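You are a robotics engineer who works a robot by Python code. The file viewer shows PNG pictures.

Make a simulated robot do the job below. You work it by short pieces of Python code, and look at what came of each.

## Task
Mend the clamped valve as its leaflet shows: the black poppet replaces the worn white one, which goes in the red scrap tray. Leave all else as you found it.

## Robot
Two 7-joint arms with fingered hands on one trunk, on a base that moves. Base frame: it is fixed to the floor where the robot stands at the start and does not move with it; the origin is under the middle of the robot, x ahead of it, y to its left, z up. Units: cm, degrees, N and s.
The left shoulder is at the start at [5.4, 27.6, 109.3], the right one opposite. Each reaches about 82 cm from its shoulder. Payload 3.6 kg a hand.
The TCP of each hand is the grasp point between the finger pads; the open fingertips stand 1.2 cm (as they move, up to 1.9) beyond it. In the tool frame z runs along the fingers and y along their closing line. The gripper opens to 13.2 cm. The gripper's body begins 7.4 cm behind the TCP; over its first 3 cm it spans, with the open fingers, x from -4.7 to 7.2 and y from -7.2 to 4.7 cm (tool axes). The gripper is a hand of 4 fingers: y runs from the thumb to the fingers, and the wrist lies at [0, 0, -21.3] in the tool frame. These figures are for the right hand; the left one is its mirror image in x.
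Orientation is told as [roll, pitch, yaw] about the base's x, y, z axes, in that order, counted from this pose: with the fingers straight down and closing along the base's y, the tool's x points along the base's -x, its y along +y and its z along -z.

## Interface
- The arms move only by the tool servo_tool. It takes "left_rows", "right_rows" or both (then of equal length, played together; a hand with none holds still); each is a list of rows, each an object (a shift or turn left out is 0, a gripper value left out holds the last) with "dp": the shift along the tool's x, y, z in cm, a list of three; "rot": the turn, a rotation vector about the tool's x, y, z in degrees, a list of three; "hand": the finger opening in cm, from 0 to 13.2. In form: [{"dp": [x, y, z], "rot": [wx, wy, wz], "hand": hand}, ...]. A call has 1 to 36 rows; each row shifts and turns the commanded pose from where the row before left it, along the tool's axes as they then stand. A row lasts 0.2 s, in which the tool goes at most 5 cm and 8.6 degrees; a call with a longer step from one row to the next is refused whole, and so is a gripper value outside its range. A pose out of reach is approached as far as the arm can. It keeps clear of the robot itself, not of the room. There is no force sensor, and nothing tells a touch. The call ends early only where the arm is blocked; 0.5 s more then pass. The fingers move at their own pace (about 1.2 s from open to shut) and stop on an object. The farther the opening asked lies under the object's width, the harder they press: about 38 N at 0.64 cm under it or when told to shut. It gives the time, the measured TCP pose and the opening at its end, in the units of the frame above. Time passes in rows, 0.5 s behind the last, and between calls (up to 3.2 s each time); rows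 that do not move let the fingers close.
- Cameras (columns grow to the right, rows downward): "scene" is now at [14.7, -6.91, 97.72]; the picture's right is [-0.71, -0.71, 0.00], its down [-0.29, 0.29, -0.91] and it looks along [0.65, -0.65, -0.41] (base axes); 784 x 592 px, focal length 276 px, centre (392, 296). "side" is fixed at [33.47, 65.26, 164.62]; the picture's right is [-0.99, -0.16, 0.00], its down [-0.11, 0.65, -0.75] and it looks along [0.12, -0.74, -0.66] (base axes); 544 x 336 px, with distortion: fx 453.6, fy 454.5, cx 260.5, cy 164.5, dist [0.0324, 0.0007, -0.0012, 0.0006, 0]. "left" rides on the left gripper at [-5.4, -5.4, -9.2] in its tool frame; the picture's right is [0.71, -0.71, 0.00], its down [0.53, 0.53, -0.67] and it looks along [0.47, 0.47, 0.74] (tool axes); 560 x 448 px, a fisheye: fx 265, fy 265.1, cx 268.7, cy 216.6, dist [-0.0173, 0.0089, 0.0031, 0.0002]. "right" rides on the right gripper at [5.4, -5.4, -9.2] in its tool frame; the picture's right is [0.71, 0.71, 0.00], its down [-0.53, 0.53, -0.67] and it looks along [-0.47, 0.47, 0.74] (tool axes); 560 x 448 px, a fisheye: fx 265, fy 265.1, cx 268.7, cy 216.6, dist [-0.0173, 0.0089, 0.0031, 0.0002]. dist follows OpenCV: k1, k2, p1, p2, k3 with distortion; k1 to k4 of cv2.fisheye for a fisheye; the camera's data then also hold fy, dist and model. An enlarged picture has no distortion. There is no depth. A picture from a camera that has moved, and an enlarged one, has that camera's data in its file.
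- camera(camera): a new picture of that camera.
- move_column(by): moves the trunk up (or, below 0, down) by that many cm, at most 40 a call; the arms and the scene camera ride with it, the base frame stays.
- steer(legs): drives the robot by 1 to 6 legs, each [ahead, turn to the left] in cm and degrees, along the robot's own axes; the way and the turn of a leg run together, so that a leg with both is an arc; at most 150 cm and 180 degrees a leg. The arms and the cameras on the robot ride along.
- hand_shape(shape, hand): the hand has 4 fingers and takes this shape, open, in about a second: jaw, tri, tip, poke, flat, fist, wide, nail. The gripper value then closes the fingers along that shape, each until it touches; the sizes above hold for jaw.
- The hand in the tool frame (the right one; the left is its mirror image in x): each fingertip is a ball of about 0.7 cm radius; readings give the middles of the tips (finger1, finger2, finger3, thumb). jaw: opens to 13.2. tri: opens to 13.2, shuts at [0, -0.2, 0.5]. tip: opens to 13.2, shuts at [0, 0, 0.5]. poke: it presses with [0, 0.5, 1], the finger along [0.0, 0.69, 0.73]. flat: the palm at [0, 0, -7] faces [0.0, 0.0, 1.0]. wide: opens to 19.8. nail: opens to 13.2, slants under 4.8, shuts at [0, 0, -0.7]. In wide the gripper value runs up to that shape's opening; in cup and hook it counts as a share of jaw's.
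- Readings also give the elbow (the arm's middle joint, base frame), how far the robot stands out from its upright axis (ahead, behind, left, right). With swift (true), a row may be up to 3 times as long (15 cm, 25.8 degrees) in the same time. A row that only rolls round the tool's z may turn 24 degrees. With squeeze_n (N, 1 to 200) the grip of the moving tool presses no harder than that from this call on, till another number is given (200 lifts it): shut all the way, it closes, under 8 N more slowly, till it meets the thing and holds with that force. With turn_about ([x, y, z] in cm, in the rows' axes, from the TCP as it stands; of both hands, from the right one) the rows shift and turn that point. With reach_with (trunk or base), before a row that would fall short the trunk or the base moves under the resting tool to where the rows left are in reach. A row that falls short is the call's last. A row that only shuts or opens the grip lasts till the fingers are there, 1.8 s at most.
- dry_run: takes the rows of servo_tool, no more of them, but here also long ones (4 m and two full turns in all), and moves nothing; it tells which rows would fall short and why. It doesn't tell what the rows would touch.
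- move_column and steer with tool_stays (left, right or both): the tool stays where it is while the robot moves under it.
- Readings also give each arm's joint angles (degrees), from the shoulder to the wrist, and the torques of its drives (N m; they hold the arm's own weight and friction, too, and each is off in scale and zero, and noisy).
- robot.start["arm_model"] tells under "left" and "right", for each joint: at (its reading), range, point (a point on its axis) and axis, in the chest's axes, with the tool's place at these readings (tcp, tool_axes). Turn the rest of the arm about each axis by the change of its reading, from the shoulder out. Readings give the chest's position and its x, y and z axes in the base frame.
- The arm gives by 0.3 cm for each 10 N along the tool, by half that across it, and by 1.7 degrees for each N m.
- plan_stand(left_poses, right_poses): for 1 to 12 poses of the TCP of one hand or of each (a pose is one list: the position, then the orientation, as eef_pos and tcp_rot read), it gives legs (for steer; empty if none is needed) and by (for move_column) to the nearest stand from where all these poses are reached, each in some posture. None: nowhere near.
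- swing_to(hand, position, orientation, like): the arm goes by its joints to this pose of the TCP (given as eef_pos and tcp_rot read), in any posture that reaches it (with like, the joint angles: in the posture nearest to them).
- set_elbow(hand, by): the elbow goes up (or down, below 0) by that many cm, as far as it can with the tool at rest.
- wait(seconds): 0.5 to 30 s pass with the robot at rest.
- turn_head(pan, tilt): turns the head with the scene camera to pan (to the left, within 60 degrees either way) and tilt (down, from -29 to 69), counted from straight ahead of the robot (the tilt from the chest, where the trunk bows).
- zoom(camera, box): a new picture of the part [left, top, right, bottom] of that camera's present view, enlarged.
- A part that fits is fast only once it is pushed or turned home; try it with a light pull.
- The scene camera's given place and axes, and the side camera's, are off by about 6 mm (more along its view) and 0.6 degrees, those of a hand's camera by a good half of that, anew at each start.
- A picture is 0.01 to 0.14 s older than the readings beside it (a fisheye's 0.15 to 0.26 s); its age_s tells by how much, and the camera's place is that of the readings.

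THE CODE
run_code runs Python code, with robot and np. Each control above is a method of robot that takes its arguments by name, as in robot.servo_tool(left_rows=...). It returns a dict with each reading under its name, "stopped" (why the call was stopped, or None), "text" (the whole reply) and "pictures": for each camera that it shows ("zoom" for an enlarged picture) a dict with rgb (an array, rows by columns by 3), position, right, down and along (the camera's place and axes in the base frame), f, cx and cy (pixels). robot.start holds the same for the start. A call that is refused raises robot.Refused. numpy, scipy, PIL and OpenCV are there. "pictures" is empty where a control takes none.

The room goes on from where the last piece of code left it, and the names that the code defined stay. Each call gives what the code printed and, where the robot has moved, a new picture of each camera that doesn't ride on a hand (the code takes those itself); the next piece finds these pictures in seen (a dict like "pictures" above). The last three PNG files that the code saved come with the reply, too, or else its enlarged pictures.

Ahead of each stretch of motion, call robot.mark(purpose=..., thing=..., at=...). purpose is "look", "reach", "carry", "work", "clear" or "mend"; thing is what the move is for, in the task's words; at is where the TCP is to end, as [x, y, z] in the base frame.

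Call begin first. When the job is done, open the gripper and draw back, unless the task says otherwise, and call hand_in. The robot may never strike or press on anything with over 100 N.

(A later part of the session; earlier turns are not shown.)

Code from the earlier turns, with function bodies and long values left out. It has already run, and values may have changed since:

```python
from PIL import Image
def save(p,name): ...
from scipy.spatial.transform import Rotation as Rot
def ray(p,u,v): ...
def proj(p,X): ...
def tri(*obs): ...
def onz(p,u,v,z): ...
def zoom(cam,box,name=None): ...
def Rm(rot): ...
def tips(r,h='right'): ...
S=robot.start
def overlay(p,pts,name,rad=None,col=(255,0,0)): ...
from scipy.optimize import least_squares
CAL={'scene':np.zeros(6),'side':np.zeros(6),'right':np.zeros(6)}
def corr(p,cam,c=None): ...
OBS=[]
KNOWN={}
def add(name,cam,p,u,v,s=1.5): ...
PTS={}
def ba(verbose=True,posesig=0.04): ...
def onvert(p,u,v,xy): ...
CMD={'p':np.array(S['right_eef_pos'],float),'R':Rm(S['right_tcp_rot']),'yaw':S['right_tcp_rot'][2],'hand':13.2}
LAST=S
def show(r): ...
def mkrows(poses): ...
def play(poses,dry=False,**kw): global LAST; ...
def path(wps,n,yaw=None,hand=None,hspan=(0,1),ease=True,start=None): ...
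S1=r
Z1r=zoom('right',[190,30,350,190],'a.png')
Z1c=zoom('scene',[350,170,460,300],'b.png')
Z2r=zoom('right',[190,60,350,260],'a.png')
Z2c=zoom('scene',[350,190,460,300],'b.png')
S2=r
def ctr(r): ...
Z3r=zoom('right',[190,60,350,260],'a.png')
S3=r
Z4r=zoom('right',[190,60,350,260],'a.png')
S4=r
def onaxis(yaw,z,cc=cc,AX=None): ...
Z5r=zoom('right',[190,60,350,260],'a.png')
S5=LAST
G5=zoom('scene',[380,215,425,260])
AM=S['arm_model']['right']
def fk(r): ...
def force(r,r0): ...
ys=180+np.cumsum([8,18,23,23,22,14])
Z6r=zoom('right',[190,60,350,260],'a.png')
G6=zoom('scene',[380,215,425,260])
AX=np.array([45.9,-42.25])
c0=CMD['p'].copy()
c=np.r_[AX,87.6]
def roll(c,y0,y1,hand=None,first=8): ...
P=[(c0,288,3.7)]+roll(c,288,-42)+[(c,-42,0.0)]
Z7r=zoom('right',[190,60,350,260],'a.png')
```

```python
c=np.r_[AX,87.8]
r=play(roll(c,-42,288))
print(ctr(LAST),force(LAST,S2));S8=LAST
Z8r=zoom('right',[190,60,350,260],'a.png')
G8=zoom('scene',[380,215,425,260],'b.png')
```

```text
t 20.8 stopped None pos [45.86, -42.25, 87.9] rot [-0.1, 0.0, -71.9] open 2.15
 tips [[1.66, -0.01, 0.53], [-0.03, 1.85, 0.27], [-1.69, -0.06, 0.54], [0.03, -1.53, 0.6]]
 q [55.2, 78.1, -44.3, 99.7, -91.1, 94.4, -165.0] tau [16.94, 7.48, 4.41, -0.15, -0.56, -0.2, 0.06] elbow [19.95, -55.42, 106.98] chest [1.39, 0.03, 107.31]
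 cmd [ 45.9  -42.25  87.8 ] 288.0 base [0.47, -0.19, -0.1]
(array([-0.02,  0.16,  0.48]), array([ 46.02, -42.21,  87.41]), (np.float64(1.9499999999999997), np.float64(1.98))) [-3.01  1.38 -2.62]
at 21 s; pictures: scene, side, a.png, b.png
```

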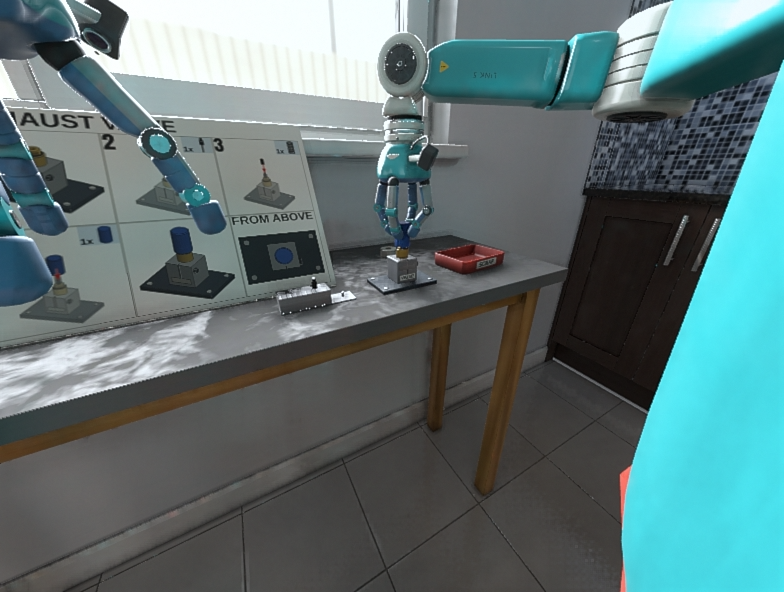

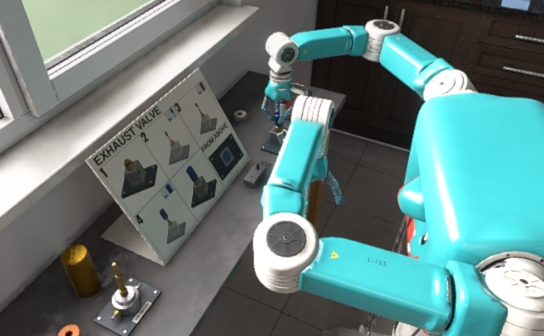

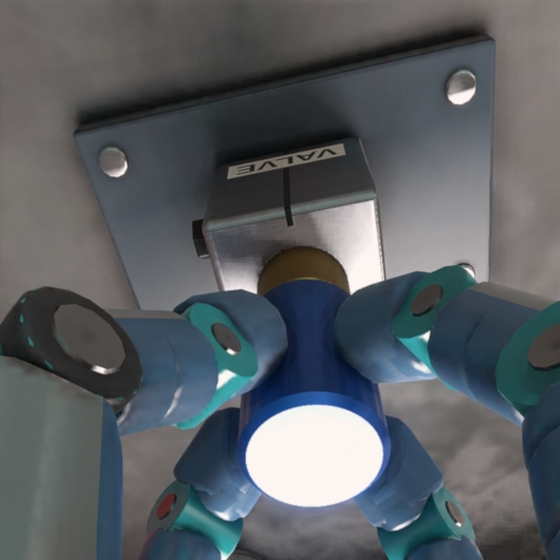

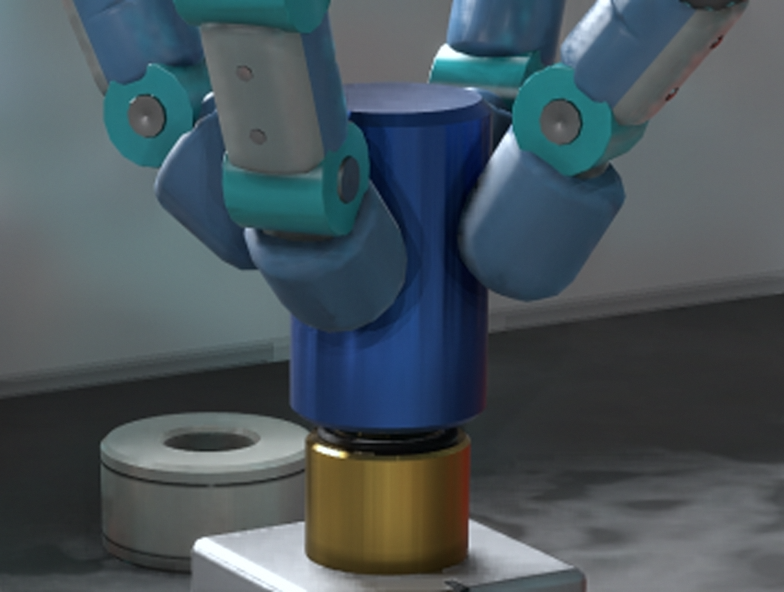

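```python
c0=CMD['p'].copy();c=np.r_[AX,87.8]
P=[(c0,288,3.7)]+roll(c,288,-42)+[(c,-42,0.0)]
r=play(P)
print(ctr(LAST),force(LAST,S2));S9=LAST
Z9r=zoom('right',[190,60,350,260]);G9=zoom('scene',[380,215,425,260])
c=np.r_[AX,88.1]
r=play(roll(c,-42,288))
print(ctr(LAST),force(LAST,S2));S10=LAST
Z10r=zoom('right',[190,60,350,260],'a.png')
G10=zoom('scene',[380,215,425,260])
Image.fromarray(np.hstack([G9['rgb'][:,150:640],G10['rgb'][:,150:640]])).save('b.png')
```

```text
t 26.8 stopped None pos [45.75, -42.35, 87.97] rot [-0.2, 0.0, -41.6] open 2.11
 tips [[1.66, -0.01, 0.53], [0.03, 1.85, 0.49], [-1.69, -0.06, 0.54], [-0.08, -1.63, 0.51]]
 q [53.5, 77.1, -41.8, 99.6, -92.3, 95.8, 164.6] tau [14.64, 6.85, 3.73, 0.57, 0.29, 0.25, 0.03] elbow [20.12, -55.41, 106.78] chest [1.34, -0.07, 107.36]
 cmd [ 45.9  -42.25  87.8 ] -42 base [0.47, -0.19, -0.1]
(array([-0.02,  0.11,  0.52]), array([ 45.83, -42.28,  87.45]), (np.float64(1.9499999999999997), np.float64(2.08))) [ 0.94 -0.79 -1.21]
t 30.6 stopped None pos [45.87, -42.27, 88.03] rot [0.1, -0.1, -71.5] open 2.08
 tips [[1.66, -0.01, 0.53], [0.03, 1.63, 0.52], [-1.61, 0.05, 0.5], [0.04, -1.46, 0.54]]
 q [54.9, 78.1, -43.8, 99.8, -91.2, 94.5, -165.3] tau [17.14, 7.92, 4.98, 0.14, -0.01, -0.25, -0.07] elbow [20.08, -55.51, 107.47] chest [1.35, -0.09, 107.36]
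 cmd [ 45.9  -42.25  88.1 ] 288.0 base [0.47, -0.19, -0.1]
(array([0.02, 0.08, 0.52]), array([ 45.94, -42.22,  87.51]), (np.float64(1.87), np.float64(1.69))) [-1.78 -0.84 -4.5 ]
at 31 s; pictures: scene, side, a.png, b.png
```

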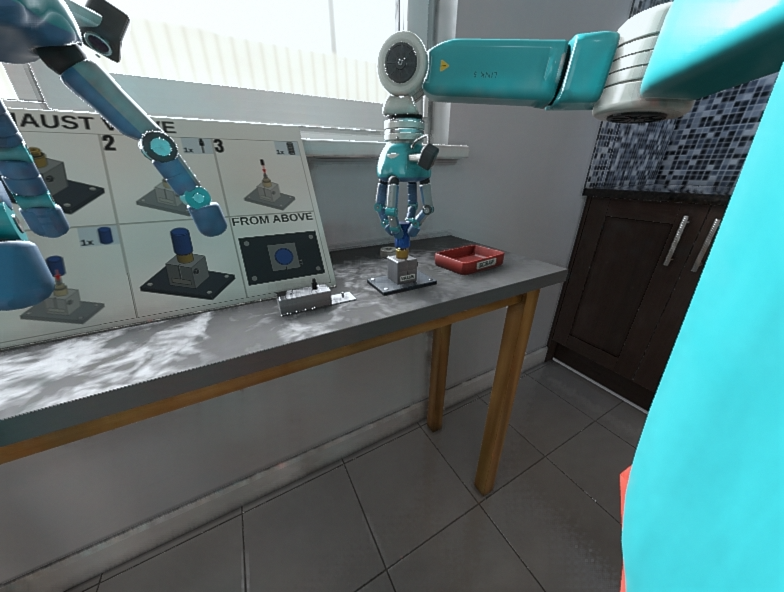

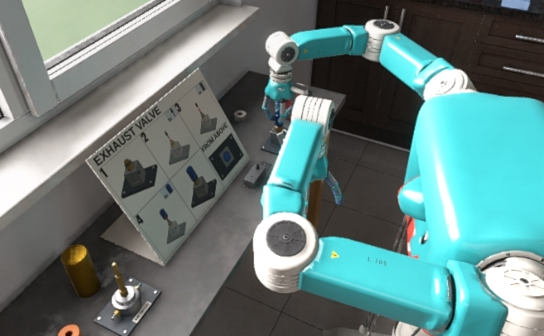

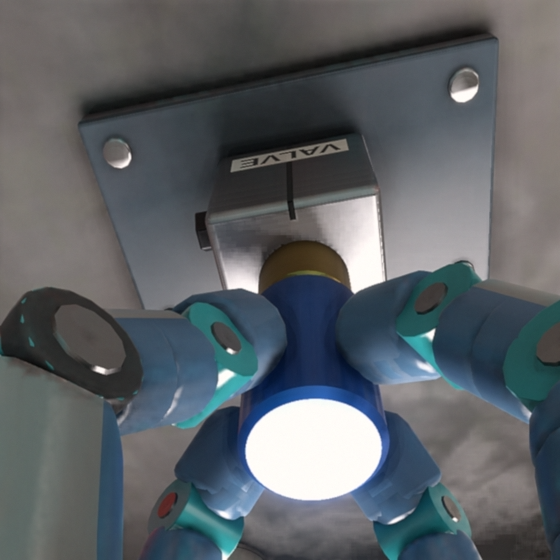

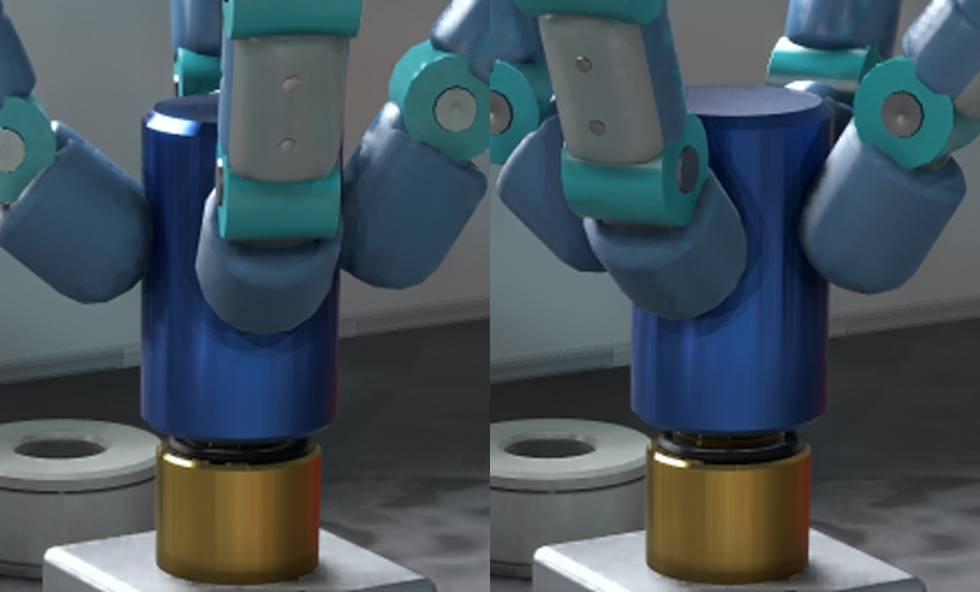

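```python
def unscrew(z,dz=0.3):
    c0=CMD['p'].copy();c=np.r_[AX,z]
    r=play([(c0,288,3.7)]+roll(c,288,-42)+[(c,-42,0.0)])
    print(ctr(LAST),force(LAST,S2));Ga=zoom('scene',[380,215,425,260])
    r=play(roll(np.r_[AX,z+dz],-42,288))
    print(ctr(LAST),force(LAST,S2))
    Z=zoom('right',[190,60,350,260],'a.png');Gb=zoom('scene',[380,215,425,260])
    Image.fromarray(np.hstack([Ga['rgb'][:,150:640],Gb['rgb'][:,150:640]])).save('b.png')
    return Z,Gb
Z11r,G11=unscrew(87.9);S11=LAST
```

```text
t 37.2 stopped None pos [45.88, -42.29, 88.0] rot [-0.2, 0.2, -41.8] open 2.03
 tips [[1.66, -0.01, 0.53], [0.04, 1.76, 0.49], [-1.7, 0.02, 0.54], [0.09, -1.61, 0.5]]
 q [53.2, 76.7, -41.3, 99.3, -92.5, 96.2, 164.6] tau [15.82, 6.45, 3.89, -0.37, -0.33, -0.18, 0.02] elbow [20.38, -55.05, 106.72] chest [1.34, -0.06, 107.52]
 cmd [ 45.9  -42.25  87.9 ] -42 base [0.47, -0.19, -0.1]
(array([-0.02,  0.07,  0.52]), array([ 45.94, -42.25,  87.48]), (np.float64(1.96), np.float64(1.9700000000000002))) [-2.37  0.56 -0.62]
t 40.9 stopped None pos [45.83, -42.14, 88.2] rot [-0.1, 0.0, -71.4] open 2.02
 tips [[1.66, -0.01, 0.53], [0.0, 1.69, 0.5], [-1.68, 0.01, 0.41], [0.09, -1.61, 0.5]]
 q [55.0, 77.8, -44.0, 99.6, -91.4, 94.8, -165.3] tau [17.34, 7.49, 4.52, -0.59, -0.53, -0.16, -0.04] elbow [19.92, -55.38, 107.36] chest [1.35, -0.06, 107.52]
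 cmd [ 45.9  -42.25  88.2 ] 288.0 base [0.47, -0.19, -0.1]
(array([-0.01,  0.04,  0.48]), array([ 45.87, -42.14,  87.71]), (np.float64(1.94), np.float64(1.9))) [-2.8   1.39 -3.23]
at 41 s; pictures: scene, side, a.png, b.png
```

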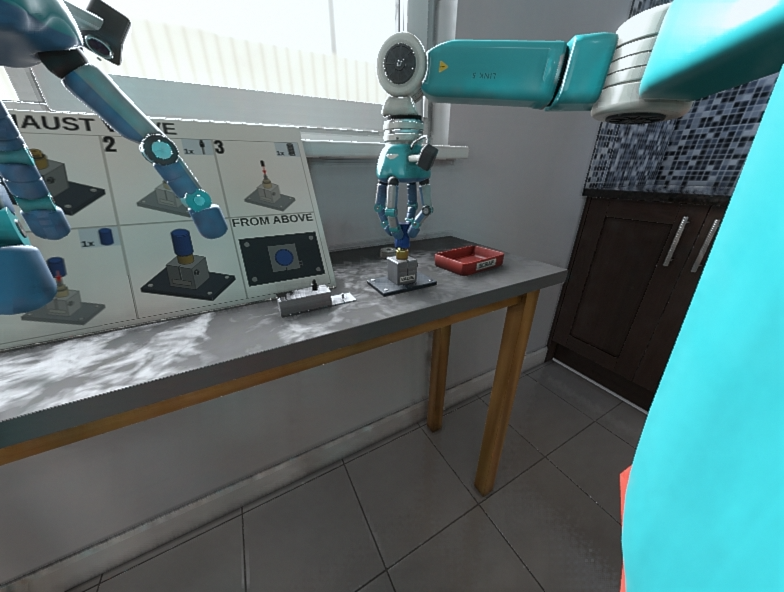

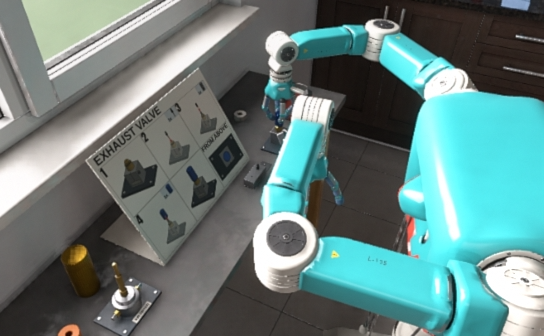

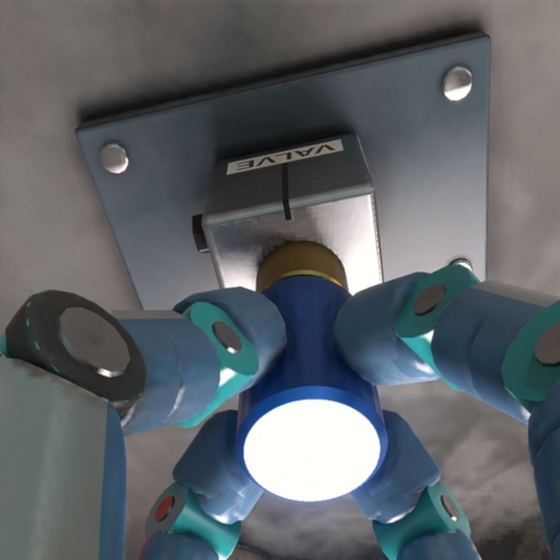

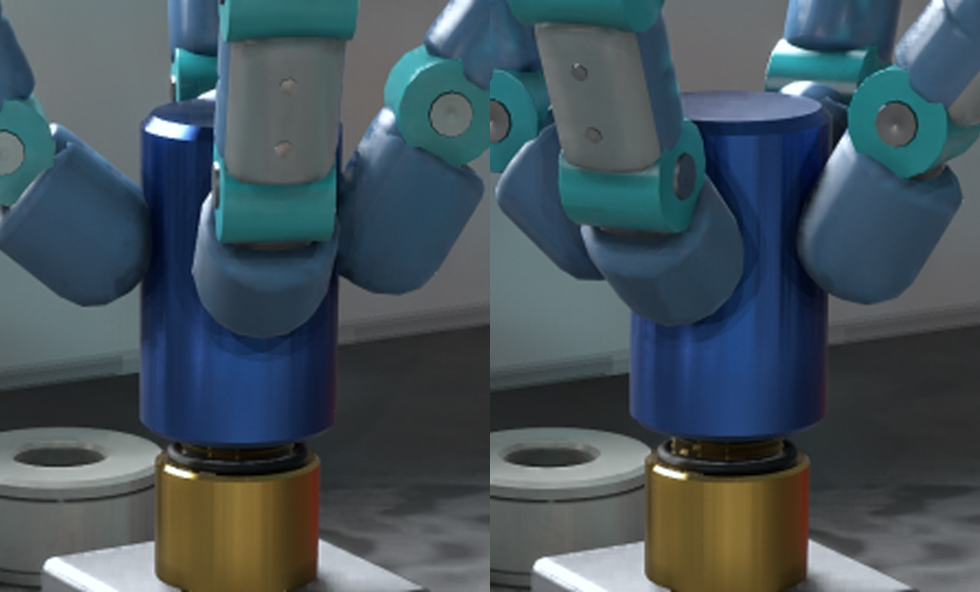

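```python
Z12r,G12=unscrew(88.0);S12=LAST
```

```text
t 46.9 stopped None pos [45.85, -42.27, 88.1] rot [0.0, 0.0, -41.9] open 2.11
 tips [[1.66, -0.01, 0.53], [0.0, 1.69, 0.5], [-1.68, 0.01, 0.41], [0.09, -1.61, 0.5]]
 q [54.7, 77.8, -42.5, 99.8, -91.3, 95.6, 165.0] tau [15.2, 6.98, 3.99, -0.22, -0.14, 0.07, 0.05] elbow [20.31, -55.74, 106.9] chest [1.52, -0.12, 107.01]
 cmd [ 45.9  -42.25  88.  ] -42 base [0.47, -0.19, -0.1]
(array([-0.01,  0.04,  0.48]), array([ 45.88, -42.25,  87.61]), (np.float64(1.94), np.float64(1.9))) [-0.89  0.46 -1.33]
t 50.5 stopped None pos [45.85, -42.33, 88.43] rot [0.3, -0.3, -71.9] open 2.11
 tips [[1.66, -0.01, 0.53], [0.0, 1.69, 0.5], [-1.68, 0.01, 0.41], [0.09, -1.61, 0.5]]
 q [55.5, 78.4, -43.5, 99.9, -90.9, 95.1, -165.0] tau [14.18, 6.95, 3.49, 0.1, -0.04, 0.26, -0.02] elbow [20.31, -55.43, 107.37] chest [1.51, -0.12, 107.01]
 cmd [ 45.9  -42.25  88.3 ] 288.0 base [0.47, -0.19, -0.1]
(array([-0.01,  0.04,  0.48]), array([ 45.89, -42.33,  87.95]), (np.float64(1.94), np.float64(1.9))) [ 0.13  0.54 -0.1 ]
at 50 s; pictures: scene, side, a.png, b.png
```

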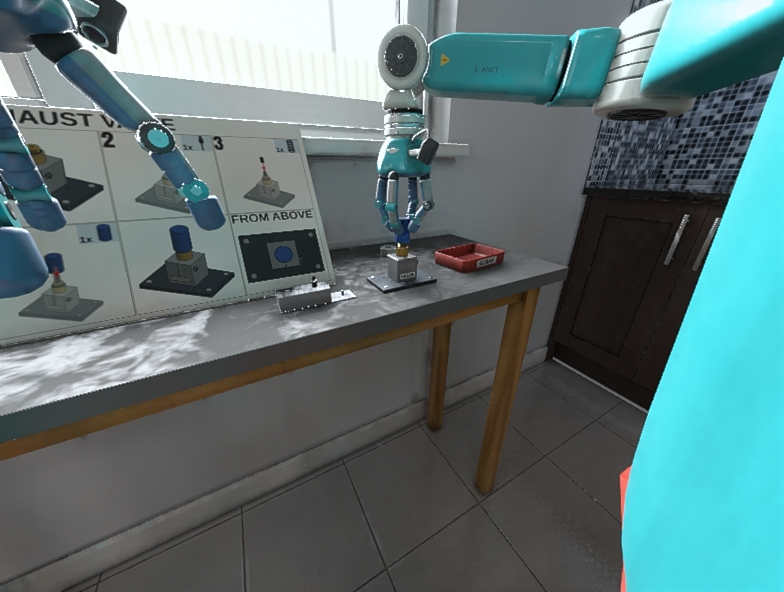

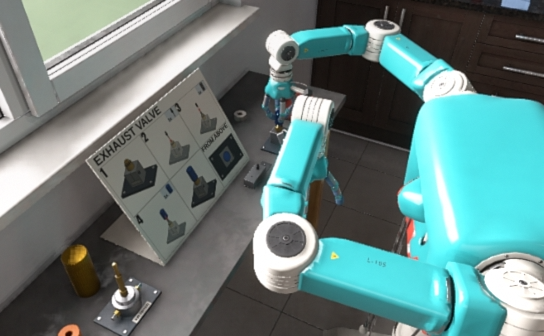

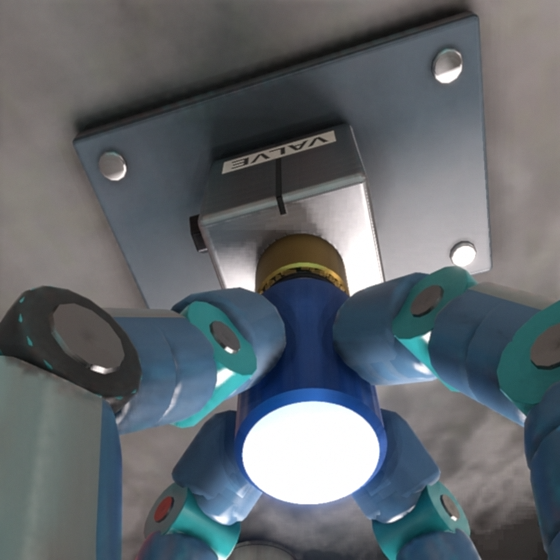

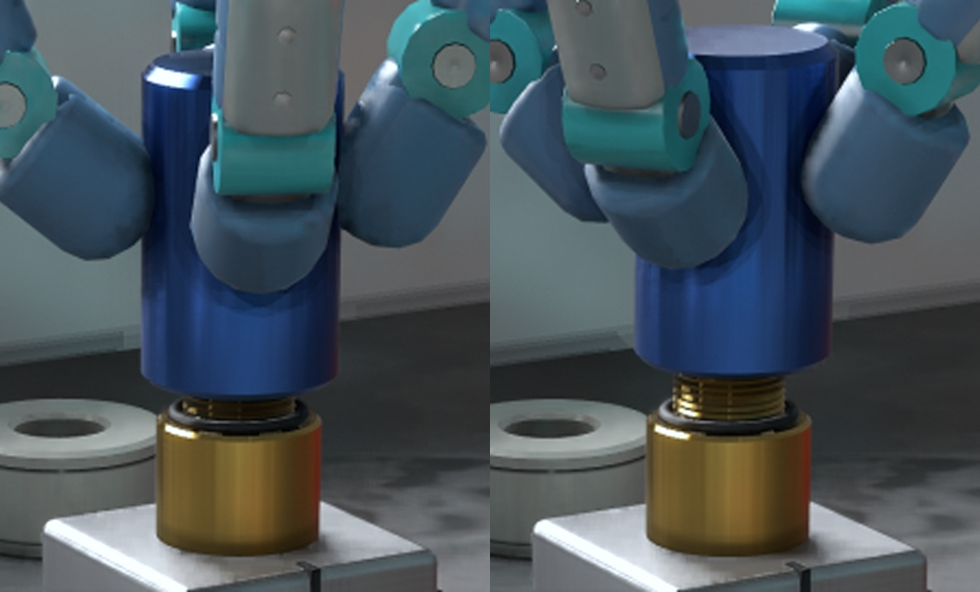

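```python
def ba(verbose=True,only=None):
    names=sorted({o[0] for o in OBS if o[0] in KNOWN or sum(1 for q in OBS if q[0]==o[0])>1})
    cams=list(CAL);obs=[o for o in OBS if o[0] in names]
    keys=sorted({pkey(o[2],o[1]) for o in obs})
    x0=[CAL[c] for c in cams]+[POSE.get(k,np.zeros(6)) for k in keys]
    for n in names:
        if n in PTS: x0.append(PTS[n])
        elif n in KNOWN: x0.append(KNOWN[n][0])
        else: x0.append(tri(*[(corr(o[2],o[1]),o[3],o[4]) for o in OBS if o[0]==n])[0])
    x0=np.concatenate(x0)
    A=[];O=[];E1=[];E2=[];SG=[]
    for n,cam,p,u,v,s in obs:
        o,d=ray(p,u,v);a=np.stack([p['right'],p['down'],p['along']],1).astype(float)
        dl=np.linalg.solve(a,d);dl/=np.linalg.norm(dl);U,_,Vt=np.linalg.svd(a)
        e1=np.cross([0,1,0],dl);e1/=np.linalg.norm(e1)
        A.append(U@Vt);O.append(o);E1.append(e1);E2.append(np.cross(dl,e1));SG.append(s*dl[2]**1.5/p['f'])
    A,O,E1,E2,SG=map(np.array,(A,O,E1,E2,SG))
    ic=np.array([cams.index(o[1]) for o in obs]);ik=np.array([keys.index(pkey(o[2],o[1])) for o in obs]);ip=np.array([names.index(o[0]) for o in obs])
    pri=np.array([{'scene':[.6,.6,.9,.6,.6,.6],'side':[.6,.6,.9,.6,.6,.6],'right':[.3,.3,.45,.35,.35,.35]}[c] for c in cams])
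    pk=np.array([PSIG.get(k,{'right':[.08,.08,.08,.15,.15,.2],'scene':[.04,.04,.04,.05,.05,.05],'side':[1e-3]*6}[k[0]]) for k in keys])
    nc,nk=len(cams),len(keys);kn=[i for i,n in enumerate(names) if n in KNOWN]
    KX=np.array([KNOWN[names[i]][0] for i in kn]);KS=np.array([KNOWN[names[i]][1]*np.ones(3) for i in kn])
    def f(x,raw=False):
        C=x[:6*nc].reshape(-1,6);K=x[6*nc:6*(nc+nk)].reshape(-1,6);P=x[6*(nc+nk):].reshape(-1,3)
        Rc=Rot.from_rotvec(C[:,3:],degrees=True).as_matrix();Rk=Rot.from_rotvec(K[:,3:],degrees=True).as_matrix()
        w=np.einsum('nji,nj->ni',Rk[ik],P[ip]-O-K[ik,:3]);w=np.einsum('nji,nj->ni',A,w)-C[ic,:3];w=np.einsum('nji,nj->ni',Rc[ic],w)
        e=np.stack([(w*E1).sum(1),(w*E2).sum(1)],1)
        if raw: return e
        sg=np.hypot(SG*np.linalg.norm(w,axis=1),0.01)
        ex=[g(dict(zip(names,P))) for g in EXTRA]
        return np.concatenate([(e/sg[:,None]).ravel(),(C/pri).ravel(),(K/pk).ravel(),((P[kn]-KX)/KS).ravel()]+ex)
    s=least_squares(f,x0,loss='soft_l1',f_scale=2)
    for i,c in enumerate(cams): CAL[c]=s.x[6*i:6*i+6]
    for i,k in enumerate(keys): POSE[k]=s.x[6*(nc+i):6*(nc+i)+6]
    PTS.update(dict(zip(names,s.x[6*(nc+nk):].reshape(-1,3))))
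    sd=np.sqrt(np.diag(np.linalg.pinv(s.jac.T@s.jac)));rw=f(s.x,True)
    if verbose:
        for i,c in enumerate(cams): print(c,CAL[c],'sd',sd[6*i:6*i+6])
        if only is None:
            for k in keys:
                if k[0]!='side': print(k,POSE[k])
        for i,n in enumerate(names):
            if '_t' in n or (only is not None and n not in only): continue
            print(n,PTS[n],'sd',sd[6*(nc+nk)+3*i:6*(nc+nk)+3*i+3],'res',' '.join('%s%.2f'%(o[1][0:2],np.linalg.norm(e)) for o,e in zip(obs,rw) if o[0]==n))
POSE={};PSIG={};EXTRA=[]
def pkey(p,cam): return (cam,)+tuple(round(float(x),2) for x in p['position'])
def corr(p,cam,c=None,k=None):
    c=CAL[cam] if c is None else c
    K=POSE.get(pkey(p,cam),np.zeros(6)) if k is None else k
    A=np.stack([p['right'],p['down'],p['along']],1).astype(float);U,_,Vt=np.linalg.svd(A)
    A=Rot.from_rotvec(K[3:],degrees=True).as_matrix()@U@Vt
    q=dict(p);q['position']=np.array(p['position'],float)+K[:3]+A@c[:3]
    q['right'],q['down'],q['along']=(A@Rot.from_rotvec(c[3:],degrees=True).as_matrix()).T
    return q
def addm(cam,p,s=1.5,**kw):
    for n,(u,v) in kw.items(): add(n,cam,p,u,v,s)
addm('right',Z2r,scr_fr=(156,64),scr_br=(110,253),scr_fl=(479,206),pl_fr=(131,9),pl_fl=(519,186),pl_br=(79,267),captop=(299,464),slot=(320,239))
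addm('right',Z3r,scr_fr=(156,56),scr_br=(108,249),scr_fl=(484,203),pl_fl=(525,183),pl_br=(77,262),captop=(302,463.5),slot=(324,235))
addm('right',Z4r,scr_br=(343,5),scr_fr=(482,160),scr_bl=(122,282),pl_fr=(525,156),pl_bl=(84,283))
addm('right',Z5r,scr_br=(112,130),pl_br=(68,118),scr_bl=(283,1))
addm('right',Z6r,scr_fr=(103,161),scr_fl=(458,86),pl_fr=(63,133),pl_fl=(492,40),slot=(282,226))
addm('right',Z7r,scr_fr=(161,62),scr_br=(121,253),scr_fl=(488,192),pl_fr=(135,9),pl_fl=(529,170),pl_br=(89,267),slot=(330,230))
addm('right',Z1r,slot=(329,325))
addm('right',Z10r,scr_fr=(117,153),scr_fl=(464,86),pl_fr=(79,125),pl_fl=(498,41),slot=(293,219))
for Z in (Z4r,Z5r,Z6r,Z10r): PSIG[pkey(Z,'right')]=[.1,.1,.1,.2,.2,2.]
addm('scene',Z2c,scr_bl=(219,467),scr_fl=(290,517),scr_fr=(530,467),pl_fl=(278,539),pl_fr=(566,476),pl_bl=(187,472),pegtop=(56,541),hp_f=(129,572),hp_b=(93,537),washer=(302,306))
addm('scene',Z1c,pl_bl=(219,490))
# the cap's top stays on the valve axis while it turns
addm('right',Z4r,cap4=(305,461));addm('right',Z5r,cap5=(305,460));addm('right',Z6r,cap6=(304,461));addm('right',Z7r,cap7=(314.5,456.5));addm('right',Z10r,cap10=(314,449.5))
for n,dz in dict(cap4=.03,cap5=.06,cap6=.09,cap7=.09,cap10=.27).items():
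    KNOWN[n]=(PTS['captop']+[0,0,dz],5.);EXTRA.append(lambda P,n=n,dz=dz:(P[n]-P['captop']-[0,0,dz])/0.015)
ba()
```

```text
scene [ 0.63  0.5   0.16 -0.57  0.52  0.88] sd [0.16 0.17 0.17 0.21 0.19 0.24]
side [-0.01 -0.1   0.72  0.06 -0.1   0.1 ] sd [0.51 0.48 0.64 0.22 0.23 0.32]
right [-0.82  0.23 -0.05 -0.24  0.69  0.4 ] sd [0.1  0.09 0.1  0.22 0.27 0.22]
('right', 22.76, -36.4, 107.77) [ 0.01 -0.06  0.05 -0.1  -0.03 -0.29]
('right', 37.94, -42.76, 96.76) [ 0.16  0.02  0.08  0.15 -0.03  0.04]
('right', 38.13, -42.76, 96.96) [ 0.08  0.01  0.02  0.13 -0.02  0.04]
('right', 38.37, -42.87, 96.62) [-0.02  0.06  0.01  0.13  0.05  0.07]
('right', 38.38, -44.65, 101.85) [ 0.04 -0.09 -0.07 -0.17 -0.16  0.1 ]
('right', 39.09, -38.85, 97.38) [-0.09 -0.    0.   -0.15  0.23  0.03]
('right', 39.22, -38.62, 96.91) [ 0.    0.01 -0.05  0.09  0.03 -0.79]
('right', 49.33, -49.05, 96.75) [-0.43 -0.05 -0.11 -0.07 -0.16 -2.22]
('right', 51.34, -36.84, 96.73) [  0.02   3.45  -0.01 -13.21  -0.01   6.31]
('scene', 14.7, -6.92, 97.42) [-0.    0.    0.01  0.01 -0.01 -0.01]
('scene', 14.7, -6.91, 97.72) [-0.   -0.01 -0.   -0.    0.    0.  ]
('scene', 14.71, -6.91, 97.42) [ 0.    0.01 -0.    0.    0.    0.01]
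cap10 [ 45.85 -42.3   89.25] sd [0.07 0.07 0.07] res ri0.02
cap4 [ 45.87 -42.29  89.  ] sd [0.07 0.07 0.07] res ri0.11
cap5 [ 45.85 -42.3   89.05] sd [0.07 0.07 0.07] res ri0.06
cap6 [ 45.85 -42.3   89.07] sd [0.07 0.07 0.07] res ri0.01
cap7 [ 45.85 -42.3   89.07] sd [0.07 0.07 0.07] res ri0.01
captop [ 45.85 -42.3   88.98] sd [0.07 0.07 0.07] res si0.05 ri0.05 sc0.07 ri0.03 sc0.02 ri0.02 ri0.01
hole [ 50.43 -23.34  81.11] sd [0.16 0.12 0.14] res si0.05 ri0.05 sc0.02
hp_b [ 49.14 -32.76  78.71] sd [0.11 0.09 0.1 ] res si0.07 ri0.09 sc0.04 ri0.09 sc0.02 sc0.05
hp_f [ 46.21 -31.86  78.7 ] sd [0.15 0.12 0.12] res ri0.06 sc0.03 sc0.01 sc0.01
pegtop [ 48.21 -30.79  79.45] sd [0.14 0.11 0.12] res si0.04 ri0.05 sc0.02 sc0.02 sc0.01
pl_bl [ 50.7  -38.01  79.01] sd [0.11 0.09 0.1 ] res ri0.06 sc0.05 sc0.04
pl_br [ 50.38 -49.68  73.5 ] sd [0.24 0.16 0.45] res ri0.83 ri1.22 ri0.10 ri0.05 ri13.64 ri0.11
pl_fl [ 44.08 -35.95  79.1 ] sd [0.08 0.08 0.09] res ri0.03 sc0.03 ri0.02 ri0.01 ri0.03 ri0.03 ri0.02 sc0.01
pl_fr [ 41.   -46.42  78.98] sd [0.07 0.07 0.09] res ri0.02 sc0.03 ri0.10 ri0.01 ri0.04 ri0.02 ri0.01 ri0.03 sc0.02
poptop [ 49.4 -26.7  82.7] sd [0.15 0.11 0.13] res si0.05 ri0.03 sc0.02
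scr_bl [ 49.78 -38.8   79.26] sd [0.11 0.1  0.1 ] res si0.31 sc0.13 sc0.05 ri0.17 ri0.29 sc0.09
scr_br [ 47.09 -47.33  79.  ] sd [0.08 0.07 0.13] res ri0.08 ri0.03 ri0.02 ri0.03 ri0.07 ri8.99 ri0.03
scr_fl [ 44.62 -36.99  79.34] sd [0.08 0.07 0.09] res ri0.02 sc0.01 sc0.01 ri0.00 ri0.00 ri0.01 ri0.01 ri0.00 sc0.01
scr_fr [ 42.03 -45.86  79.17] sd [0.07 0.07 0.09] res ri0.07 sc0.05 ri0.05 sc0.07 ri0.03 ri0.02 ri0.06 ri0.02 ri0.02 ri0.00 sc0.05
slot [ 44.25 -41.76  83.32] sd [0.08 0.07 0.13] res ri0.02 ri0.01 ri0.02 ri0.00 ri0.02 ri0.01
washer [ 59.37 -52.43  80.41] sd [0.19 0.17 0.15] res si0.14 ri0.09 sc0.11 sc0.02 sc0.06
at 50 s; pictures: none, as the robot has not moved
```

```python
k5=pkey(Z5r,'right')
OBS[:]=[o for o in OBS if not (pkey(o[2],o[1])==k5 and o[0] in ('scr_br','pl_br'))]
addm('right',Z5r,scr_fl=(112,130),pl_fl=(68,118))
POSE.clear();PTS['pl_br']=np.array([47.6,-48.3,79.1])
EXTRA.append(lambda P:np.array([P[a][2]-P['scr_fr'][2] for a in ('scr_fl','scr_bl','scr_br')]+[P[a][2]-P['pl_fr'][2] for a in ('pl_fl','pl_bl','pl_br')]+[P['hp_f'][2]-P['hp_b'][2]])/0.03)
EXTRA.append(lambda P:(np.mean([P[a] for a in ('scr_fl','scr_bl','scr_br','scr_fr')],0)-P['captop'])[:2]/0.04)
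ba()
```

```text
scene [ 0.83  0.65  0.04 -0.46  0.24  0.48] sd [0.15 0.16 0.17 0.19 0.18 0.17]
side [ 0.12  0.02  0.22  0.05 -0.18 -0.04] sd [0.51 0.47 0.61 0.21 0.22 0.3 ]
right [-0.42  0.37  0.19  0.23 -0.07  0.13] sd [0.07 0.08 0.09 0.19 0.18 0.18]
('right', 22.76, -36.4, 107.77) [ 0.02 -0.02  0.   -0.06 -0.08 -0.05]
('right', 37.94, -42.76, 96.76) [ 0.08  0.    0.1   0.04 -0.08 -0.02]
('right', 38.13, -42.76, 96.96) [ 0.01 -0.    0.03  0.01 -0.01 -0.01]
('right', 38.37, -42.87, 96.62) [-0.08  0.03  0.03  0.01  0.05  0.02]
('right', 38.38, -44.65, 101.85) [ 0.07 -0.1  -0.11 -0.06 -0.04  0.06]
('right', 39.09, -38.85, 97.38) [-0.19 -0.01 -0.06 -0.16  0.26 -0.02]
('right', 39.22, -38.62, 96.91) [-0.09 -0.   -0.11  0.09  0.09 -0.85]
('right', 49.33, -49.05, 96.75) [-0.18  0.09 -0.02 -0.03  0.25 -1.62]
('right', 51.34, -36.84, 96.73) [ 0.1  -0.16  0.13 -0.13 -0.18 -3.62]
('scene', 14.7, -6.92, 97.42) [ 0.    0.    0.01 -0.   -0.   -0.01]
('scene', 14.7, -6.91, 97.72) [-0.   -0.01 -0.01 -0.    0.01  0.  ]
('scene', 14.71, -6.91, 97.42) [-0.    0.   -0.    0.01 -0.    0.  ]
cap10 [ 45.81 -42.1   89.26] sd [0.05 0.05 0.07] res ri0.01
cap4 [ 45.81 -42.1   89.02] sd [0.05 0.05 0.07] res ri0.01
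cap5 [ 45.81 -42.1   89.05] sd [0.05 0.05 0.07] res ri0.02
cap6 [ 45.81 -42.1   89.09] sd [0.05 0.05 0.07] res ri0.01
cap7 [ 45.81 -42.1   89.08] sd [0.05 0.05 0.07] res ri0.00
captop [ 45.81 -42.1   88.99] sd [0.05 0.05 0.07] res si0.04 ri0.06 sc0.07 ri0.02 sc0.02 ri0.01 ri0.00
hole [ 50.45 -23.26  80.94] sd [0.15 0.11 0.13] res si0.04 ri0.05 sc0.02
hp_b [ 49.19 -32.73  78.58] sd [0.09 0.08 0.09] res si0.04 ri0.10 sc0.03 ri0.02 sc0.03 sc0.03
hp_f [ 46.24 -31.83  78.58] sd [0.1  0.09 0.1 ] res ri0.03 sc0.03 sc0.00 sc0.01
pegtop [ 48.24 -30.74  79.34] sd [0.12 0.1  0.11] res si0.03 ri0.02 sc0.02 sc0.02 sc0.01
pl_bl [ 50.57 -37.8   79.03] sd [0.08 0.07 0.09] res ri0.05 sc0.05 sc0.04
pl_br [ 47.57 -48.23  79.03] sd [0.07 0.07 0.09] res ri0.01 ri0.07 ri0.03 ri0.02 ri0.03
pl_fl [ 44.11 -35.94  79.04] sd [0.06 0.06 0.08] res ri0.01 sc0.02 ri0.01 ri0.01 ri0.03 ri0.02 ri0.02 sc0.02 ri0.03
pl_fr [ 41.   -46.29  79.03] sd [0.05 0.06 0.08] res ri0.03 sc0.02 ri0.06 ri0.00 ri0.03 ri0.02 ri0.01 ri0.02 sc0.02
poptop [ 49.41 -26.61  82.57] sd [0.13 0.11 0.12] res si0.05 ri0.04 sc0.02
scr_bl [ 49.57 -38.42  79.27] sd [0.07 0.06 0.08] res si0.08 sc0.05 sc0.05 ri0.02 ri0.01 sc0.00
scr_br [ 46.97 -47.21  79.26] sd [0.06 0.06 0.09] res ri0.04 ri0.04 ri0.02 ri0.02 ri0.04 ri0.01
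scr_fl [ 44.65 -36.96  79.26] sd [0.06 0.06 0.08] res ri0.02 sc0.02 sc0.01 ri0.01 ri0.00 ri0.02 ri0.01 ri0.01 sc0.02 ri0.01
scr_fr [ 42.02 -45.74  79.26] sd [0.05 0.06 0.08] res ri0.02 sc0.08 ri0.04 sc0.02 ri0.01 ri0.02 ri0.04 ri0.01 ri0.02 ri0.01 sc0.04
slot [ 44.24 -41.64  83.39] sd [0.06 0.05 0.13] res ri0.02 ri0.02 ri0.01 ri0.00 ri0.02 ri0.00
washer [ 59.67 -52.46  80.36] sd [0.17 0.16 0.14] res si0.06 ri0.04 sc0.09 sc0.03 sc0.07
at 50 s; pictures: none, as the robot has not moved
```

```python
robot.mark(purpose='carry',thing='blue cap (to a free spot on the table)',at=[54.3,-45.3,81.0])
ax=np.array([45.9,-42.22])
P=[(np.r_[ax,z],288,None) for z in (88.6,89.2,90.0,90.9,91.8,92.5,92.8)]
r=play(P)
print(force(LAST,S2))
G13=zoom('scene',[375,195,430,270],'a.png')
Z13r=zoom('right',[190,60,350,260],'b.png')
```

```text
t 52.1 stopped None pos [45.83, -42.24, 92.82] rot [0.2, -0.2, -72.1] open 2.11
 tips [[1.66, -0.01, 0.53], [0.0, 1.69, 0.5], [-1.68, 0.01, 0.41], [0.09, -1.61, 0.5]]
 q [60.2, 79.3, -41.8, 98.9, -87.8, 100.6, -164.7] tau [14.87, 6.68, 3.82, -0.02, 0.05, 0.25, 0.05] elbow [20.4, -55.2, 108.92] chest [1.52, -0.11, 107.01]
 cmd [ 45.9  -42.22  92.8 ] 288 base [0.47, -0.19, -0.1]
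[ 0.31  0.16 -1.26]
at 52 s; pictures: scene, side, a.png, b.png
```

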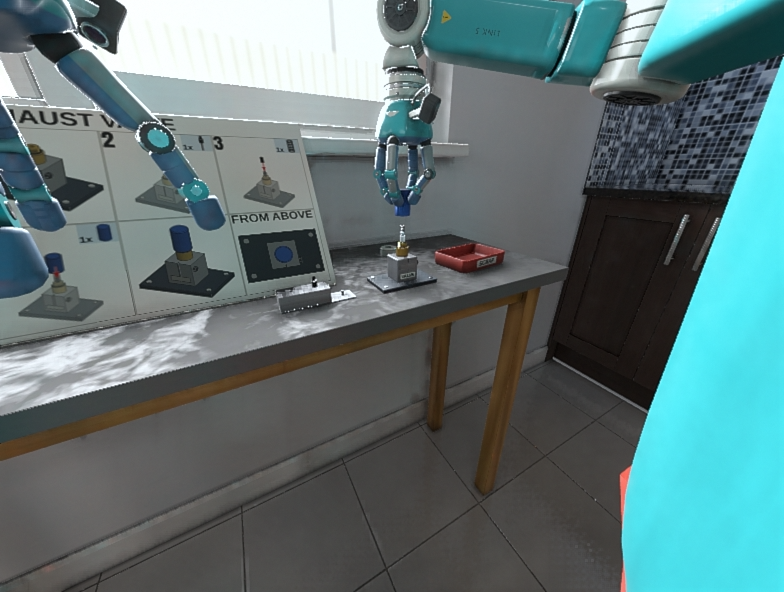

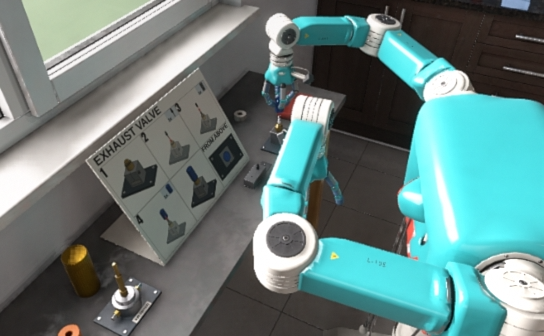

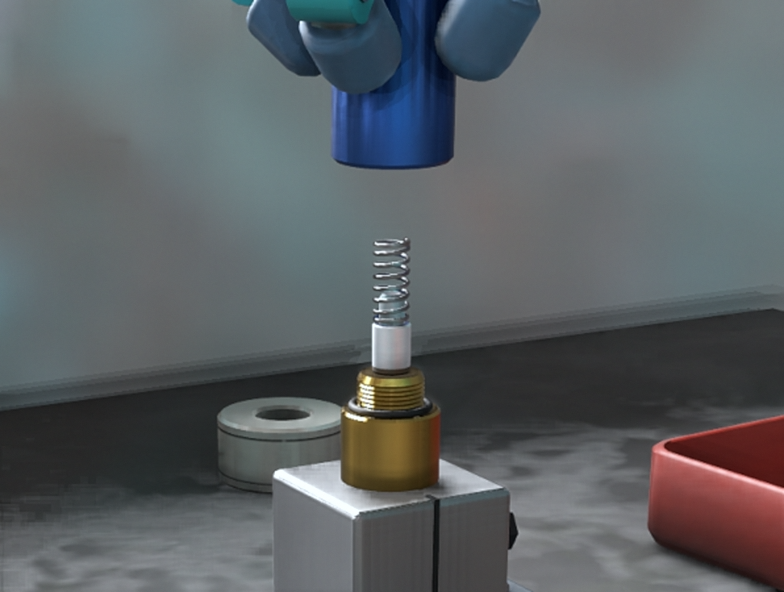

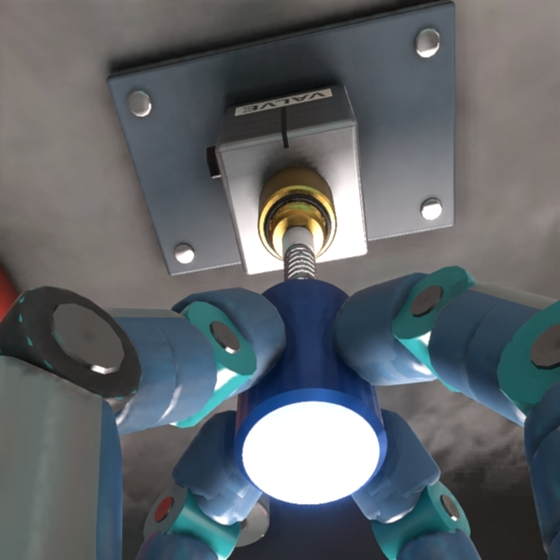

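```python
cG=corr(G13,'scene');V=PTS['captop']
for n,u,v in [('spring top',392,241),('sprL',373,280),('sprR',411,280),('head top L',372,324),('head top R',411,324),('head bot',372,367),('neck top L',358,373),('neck top R',425,373),('stub top',391,291),('cap bottom L',333,159),('cap bottom R',454,159),('block',342,479)]:
    print(n,onvert(cG,u,v,V))
CAPXY=np.array([53.4,-57.5])
robot.mark(purpose='carry',thing='blue cap (to a free spot on the table)',at=[53.4,-57.5,81.0])
P=path([[48.5,-47.5,92.6],[52.2,-55,88.5],[53.4,-57.5,83.5],[53.4,-57.5,81.6]],13)
P+=[(np.r_[CAPXY,z],288,None) for z in (81.25,81.05,81.05)]
r=play(P)
print(force(LAST,S2))
G14=zoom('scene',[400,215,455,270],'a.png')
Z14r=zoom('right',[190,60,350,260],'b.png')
```

```text
spring top [ 45.8  -42.11  88.44]
sprL [ 46.09 -41.84  87.62]
sprR [ 45.49 -42.38  87.62]
head top L [ 46.1  -41.82  86.68]
head top R [ 45.48 -42.39  86.68]
head bot [ 46.1  -41.83  85.75]
neck top L [ 46.32 -41.62  85.61]
neck top R [ 45.24 -42.6   85.62]
stub top [ 45.81 -42.1   87.39]
cap bottom L [ 46.7  -41.24  90.14]
cap bottom R [ 44.84 -42.94  90.14]
block [ 46.57 -41.37  83.24]
t 53.2 stopped None pos [47.51, -45.81, 92.81] rot [0.1, 0.1, -72.5] open 2.11
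 tips [[1.66, -0.01, 0.53], [0.0, 1.69, 0.5], [-1.68, 0.01, 0.41], [0.09, -1.61, 0.5]]
 q [61.8, 79.9, -44.8, 91.0, -88.2, 99.3, -172.2] tau [14.31, 6.67, 3.59, 0.23, -0.08, 0.12, -0.05] elbow [20.78, -55.34, 109.69] chest [1.51, 0.1, 107.19]
 cmd [ 53.4  -57.5   81.05] 288 base [0.47, -0.19, -0.1]
[-0.47  0.39 -0.04]
at 53 s; pictures: scene, side, a.png, b.png
```

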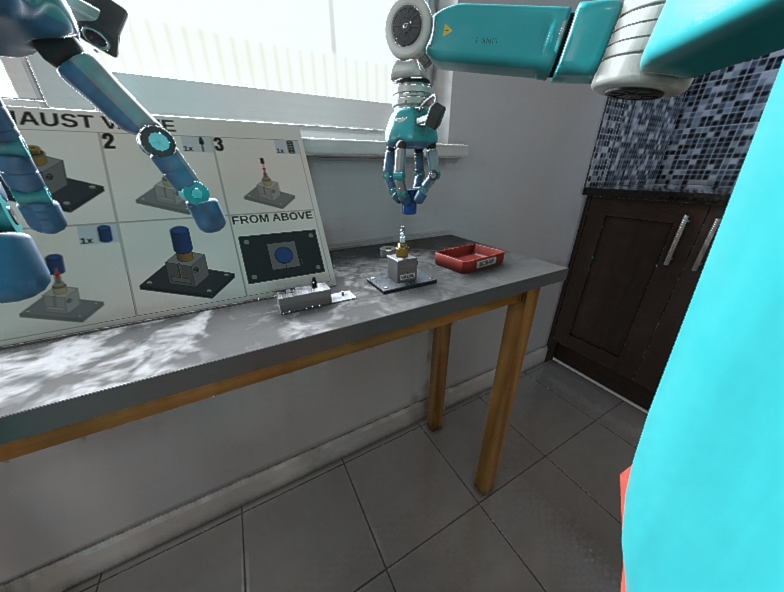

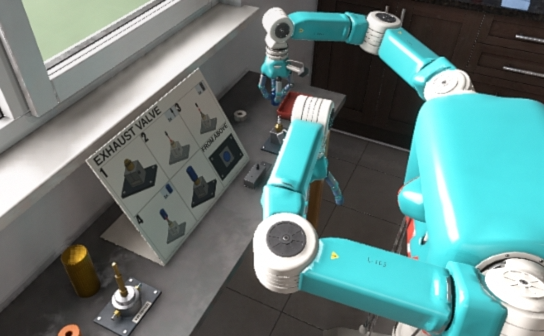

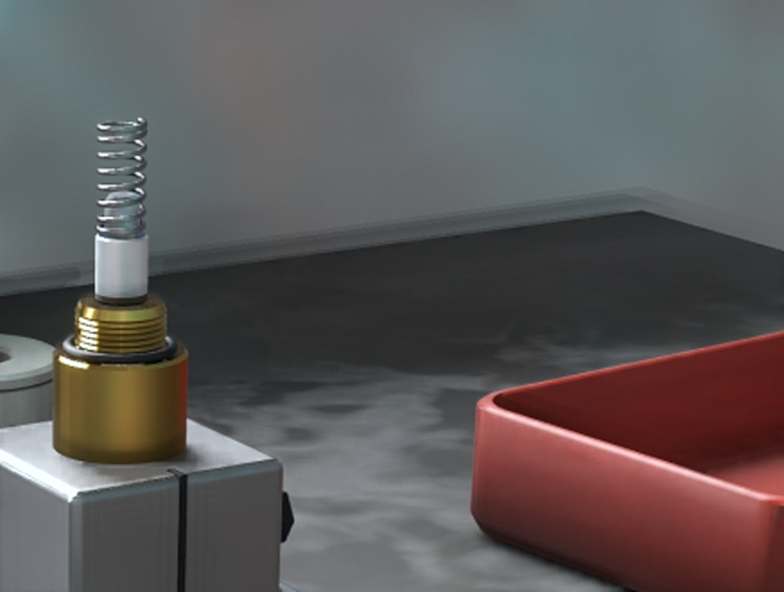

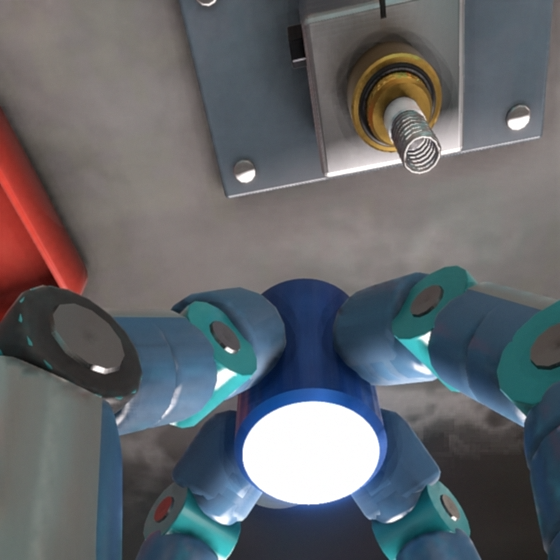

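```python
print(LAST['text'])
print(robot.dry_run(right_rows=[{'dp':[0,0,0]}])['text'])
print([np.round(p[0],2) for p in P[:6]])
print(tips(LAST))
```

```text
time_s: 53.2
left_eef_pos: [35.14, -4.52, 94.43]
left_tcp_rot: [0.0, 0.0, 0.0]
left_opening: 13.2
left_shape: jaw
left_fingertips: [[-7.3, -0.02, 0.56], [0.03, 7.39, 0.52], [7.31, 0.03, 0.44], [-0.02, -7.29, 0.51]]
left_joint angles: [95.5, 17.1, -62.3, 96.7, -87.1, 100.3, 8.8]
left_joint torques: [13.24, 3.1, 6.65, 0.53, 0.07, 0.16, 0.1]
left_elbow: [36.52, 23.9, 110.8]
right_eef_pos: [47.51, -45.81, 92.81]
right_tcp_rot: [0.1, 0.1, -72.5]
right_opening: 2.11
right_shape: jaw
right_fingertips: [[1.66, -0.01, 0.53], [0.0, 1.69, 0.5], [-1.68, 0.01, 0.41], [0.09, -1.61, 0.5]]
right_joint angles: [61.8, 79.9, -44.8, 91.0, -88.2, 99.3, -172.2]
right_joint torques: [14.31, 6.67, 3.59, 0.23, -0.08, 0.12, -0.05]
right_elbow: [20.78, -55.34, 109.69]
right hand out of reach, approached as far as the arm can: row 3 (row 3: joint 7 at its end (1 is at the shoulder); short by 0.4 cm and 0.0 degrees)
right joints allow a turn about the tool's z of: [340.0, 0.0]
trunk travel left (down, up): [-35.0, 32.6]
robot x, y, heading: [0.47, -0.19, -0.1]
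stands out: [52.8, 25.0, 34.4, 61.6]
chest position: [1.51, 0.1, 107.19]
chest axes: [[0.998, 0.0, -0.0639], [0.0, 1.0, 0.0], [0.0639, 0.0, 0.998]]
head pan, tilt: [-45.0, 23.9]
every row is in reach
right fingertips at the last pose, as now bent (base frame): [[46.9, -44.2, 92.3], [49.0, -45.2, 92.3], [47.9, -47.4, 92.4], [45.9, -46.2, 92.3]]
[array([ 46.39, -43.21,  92.79]), array([ 47.02, -44.5 ,  92.76]), array([ 47.77, -46.01,  92.69]), array([ 48.58, -47.67,  92.59]), array([ 49.48, -49.49,  92.16]), array([ 50.43, -51.4 ,  91.29])]
[[ 47.   -44.23  92.28]
 [ 49.12 -45.3   92.31]
 [ 48.03 -47.41  92.4 ]
 [ 45.95 -46.21  92.31]]
at 53 s; pictures: scene, side
```

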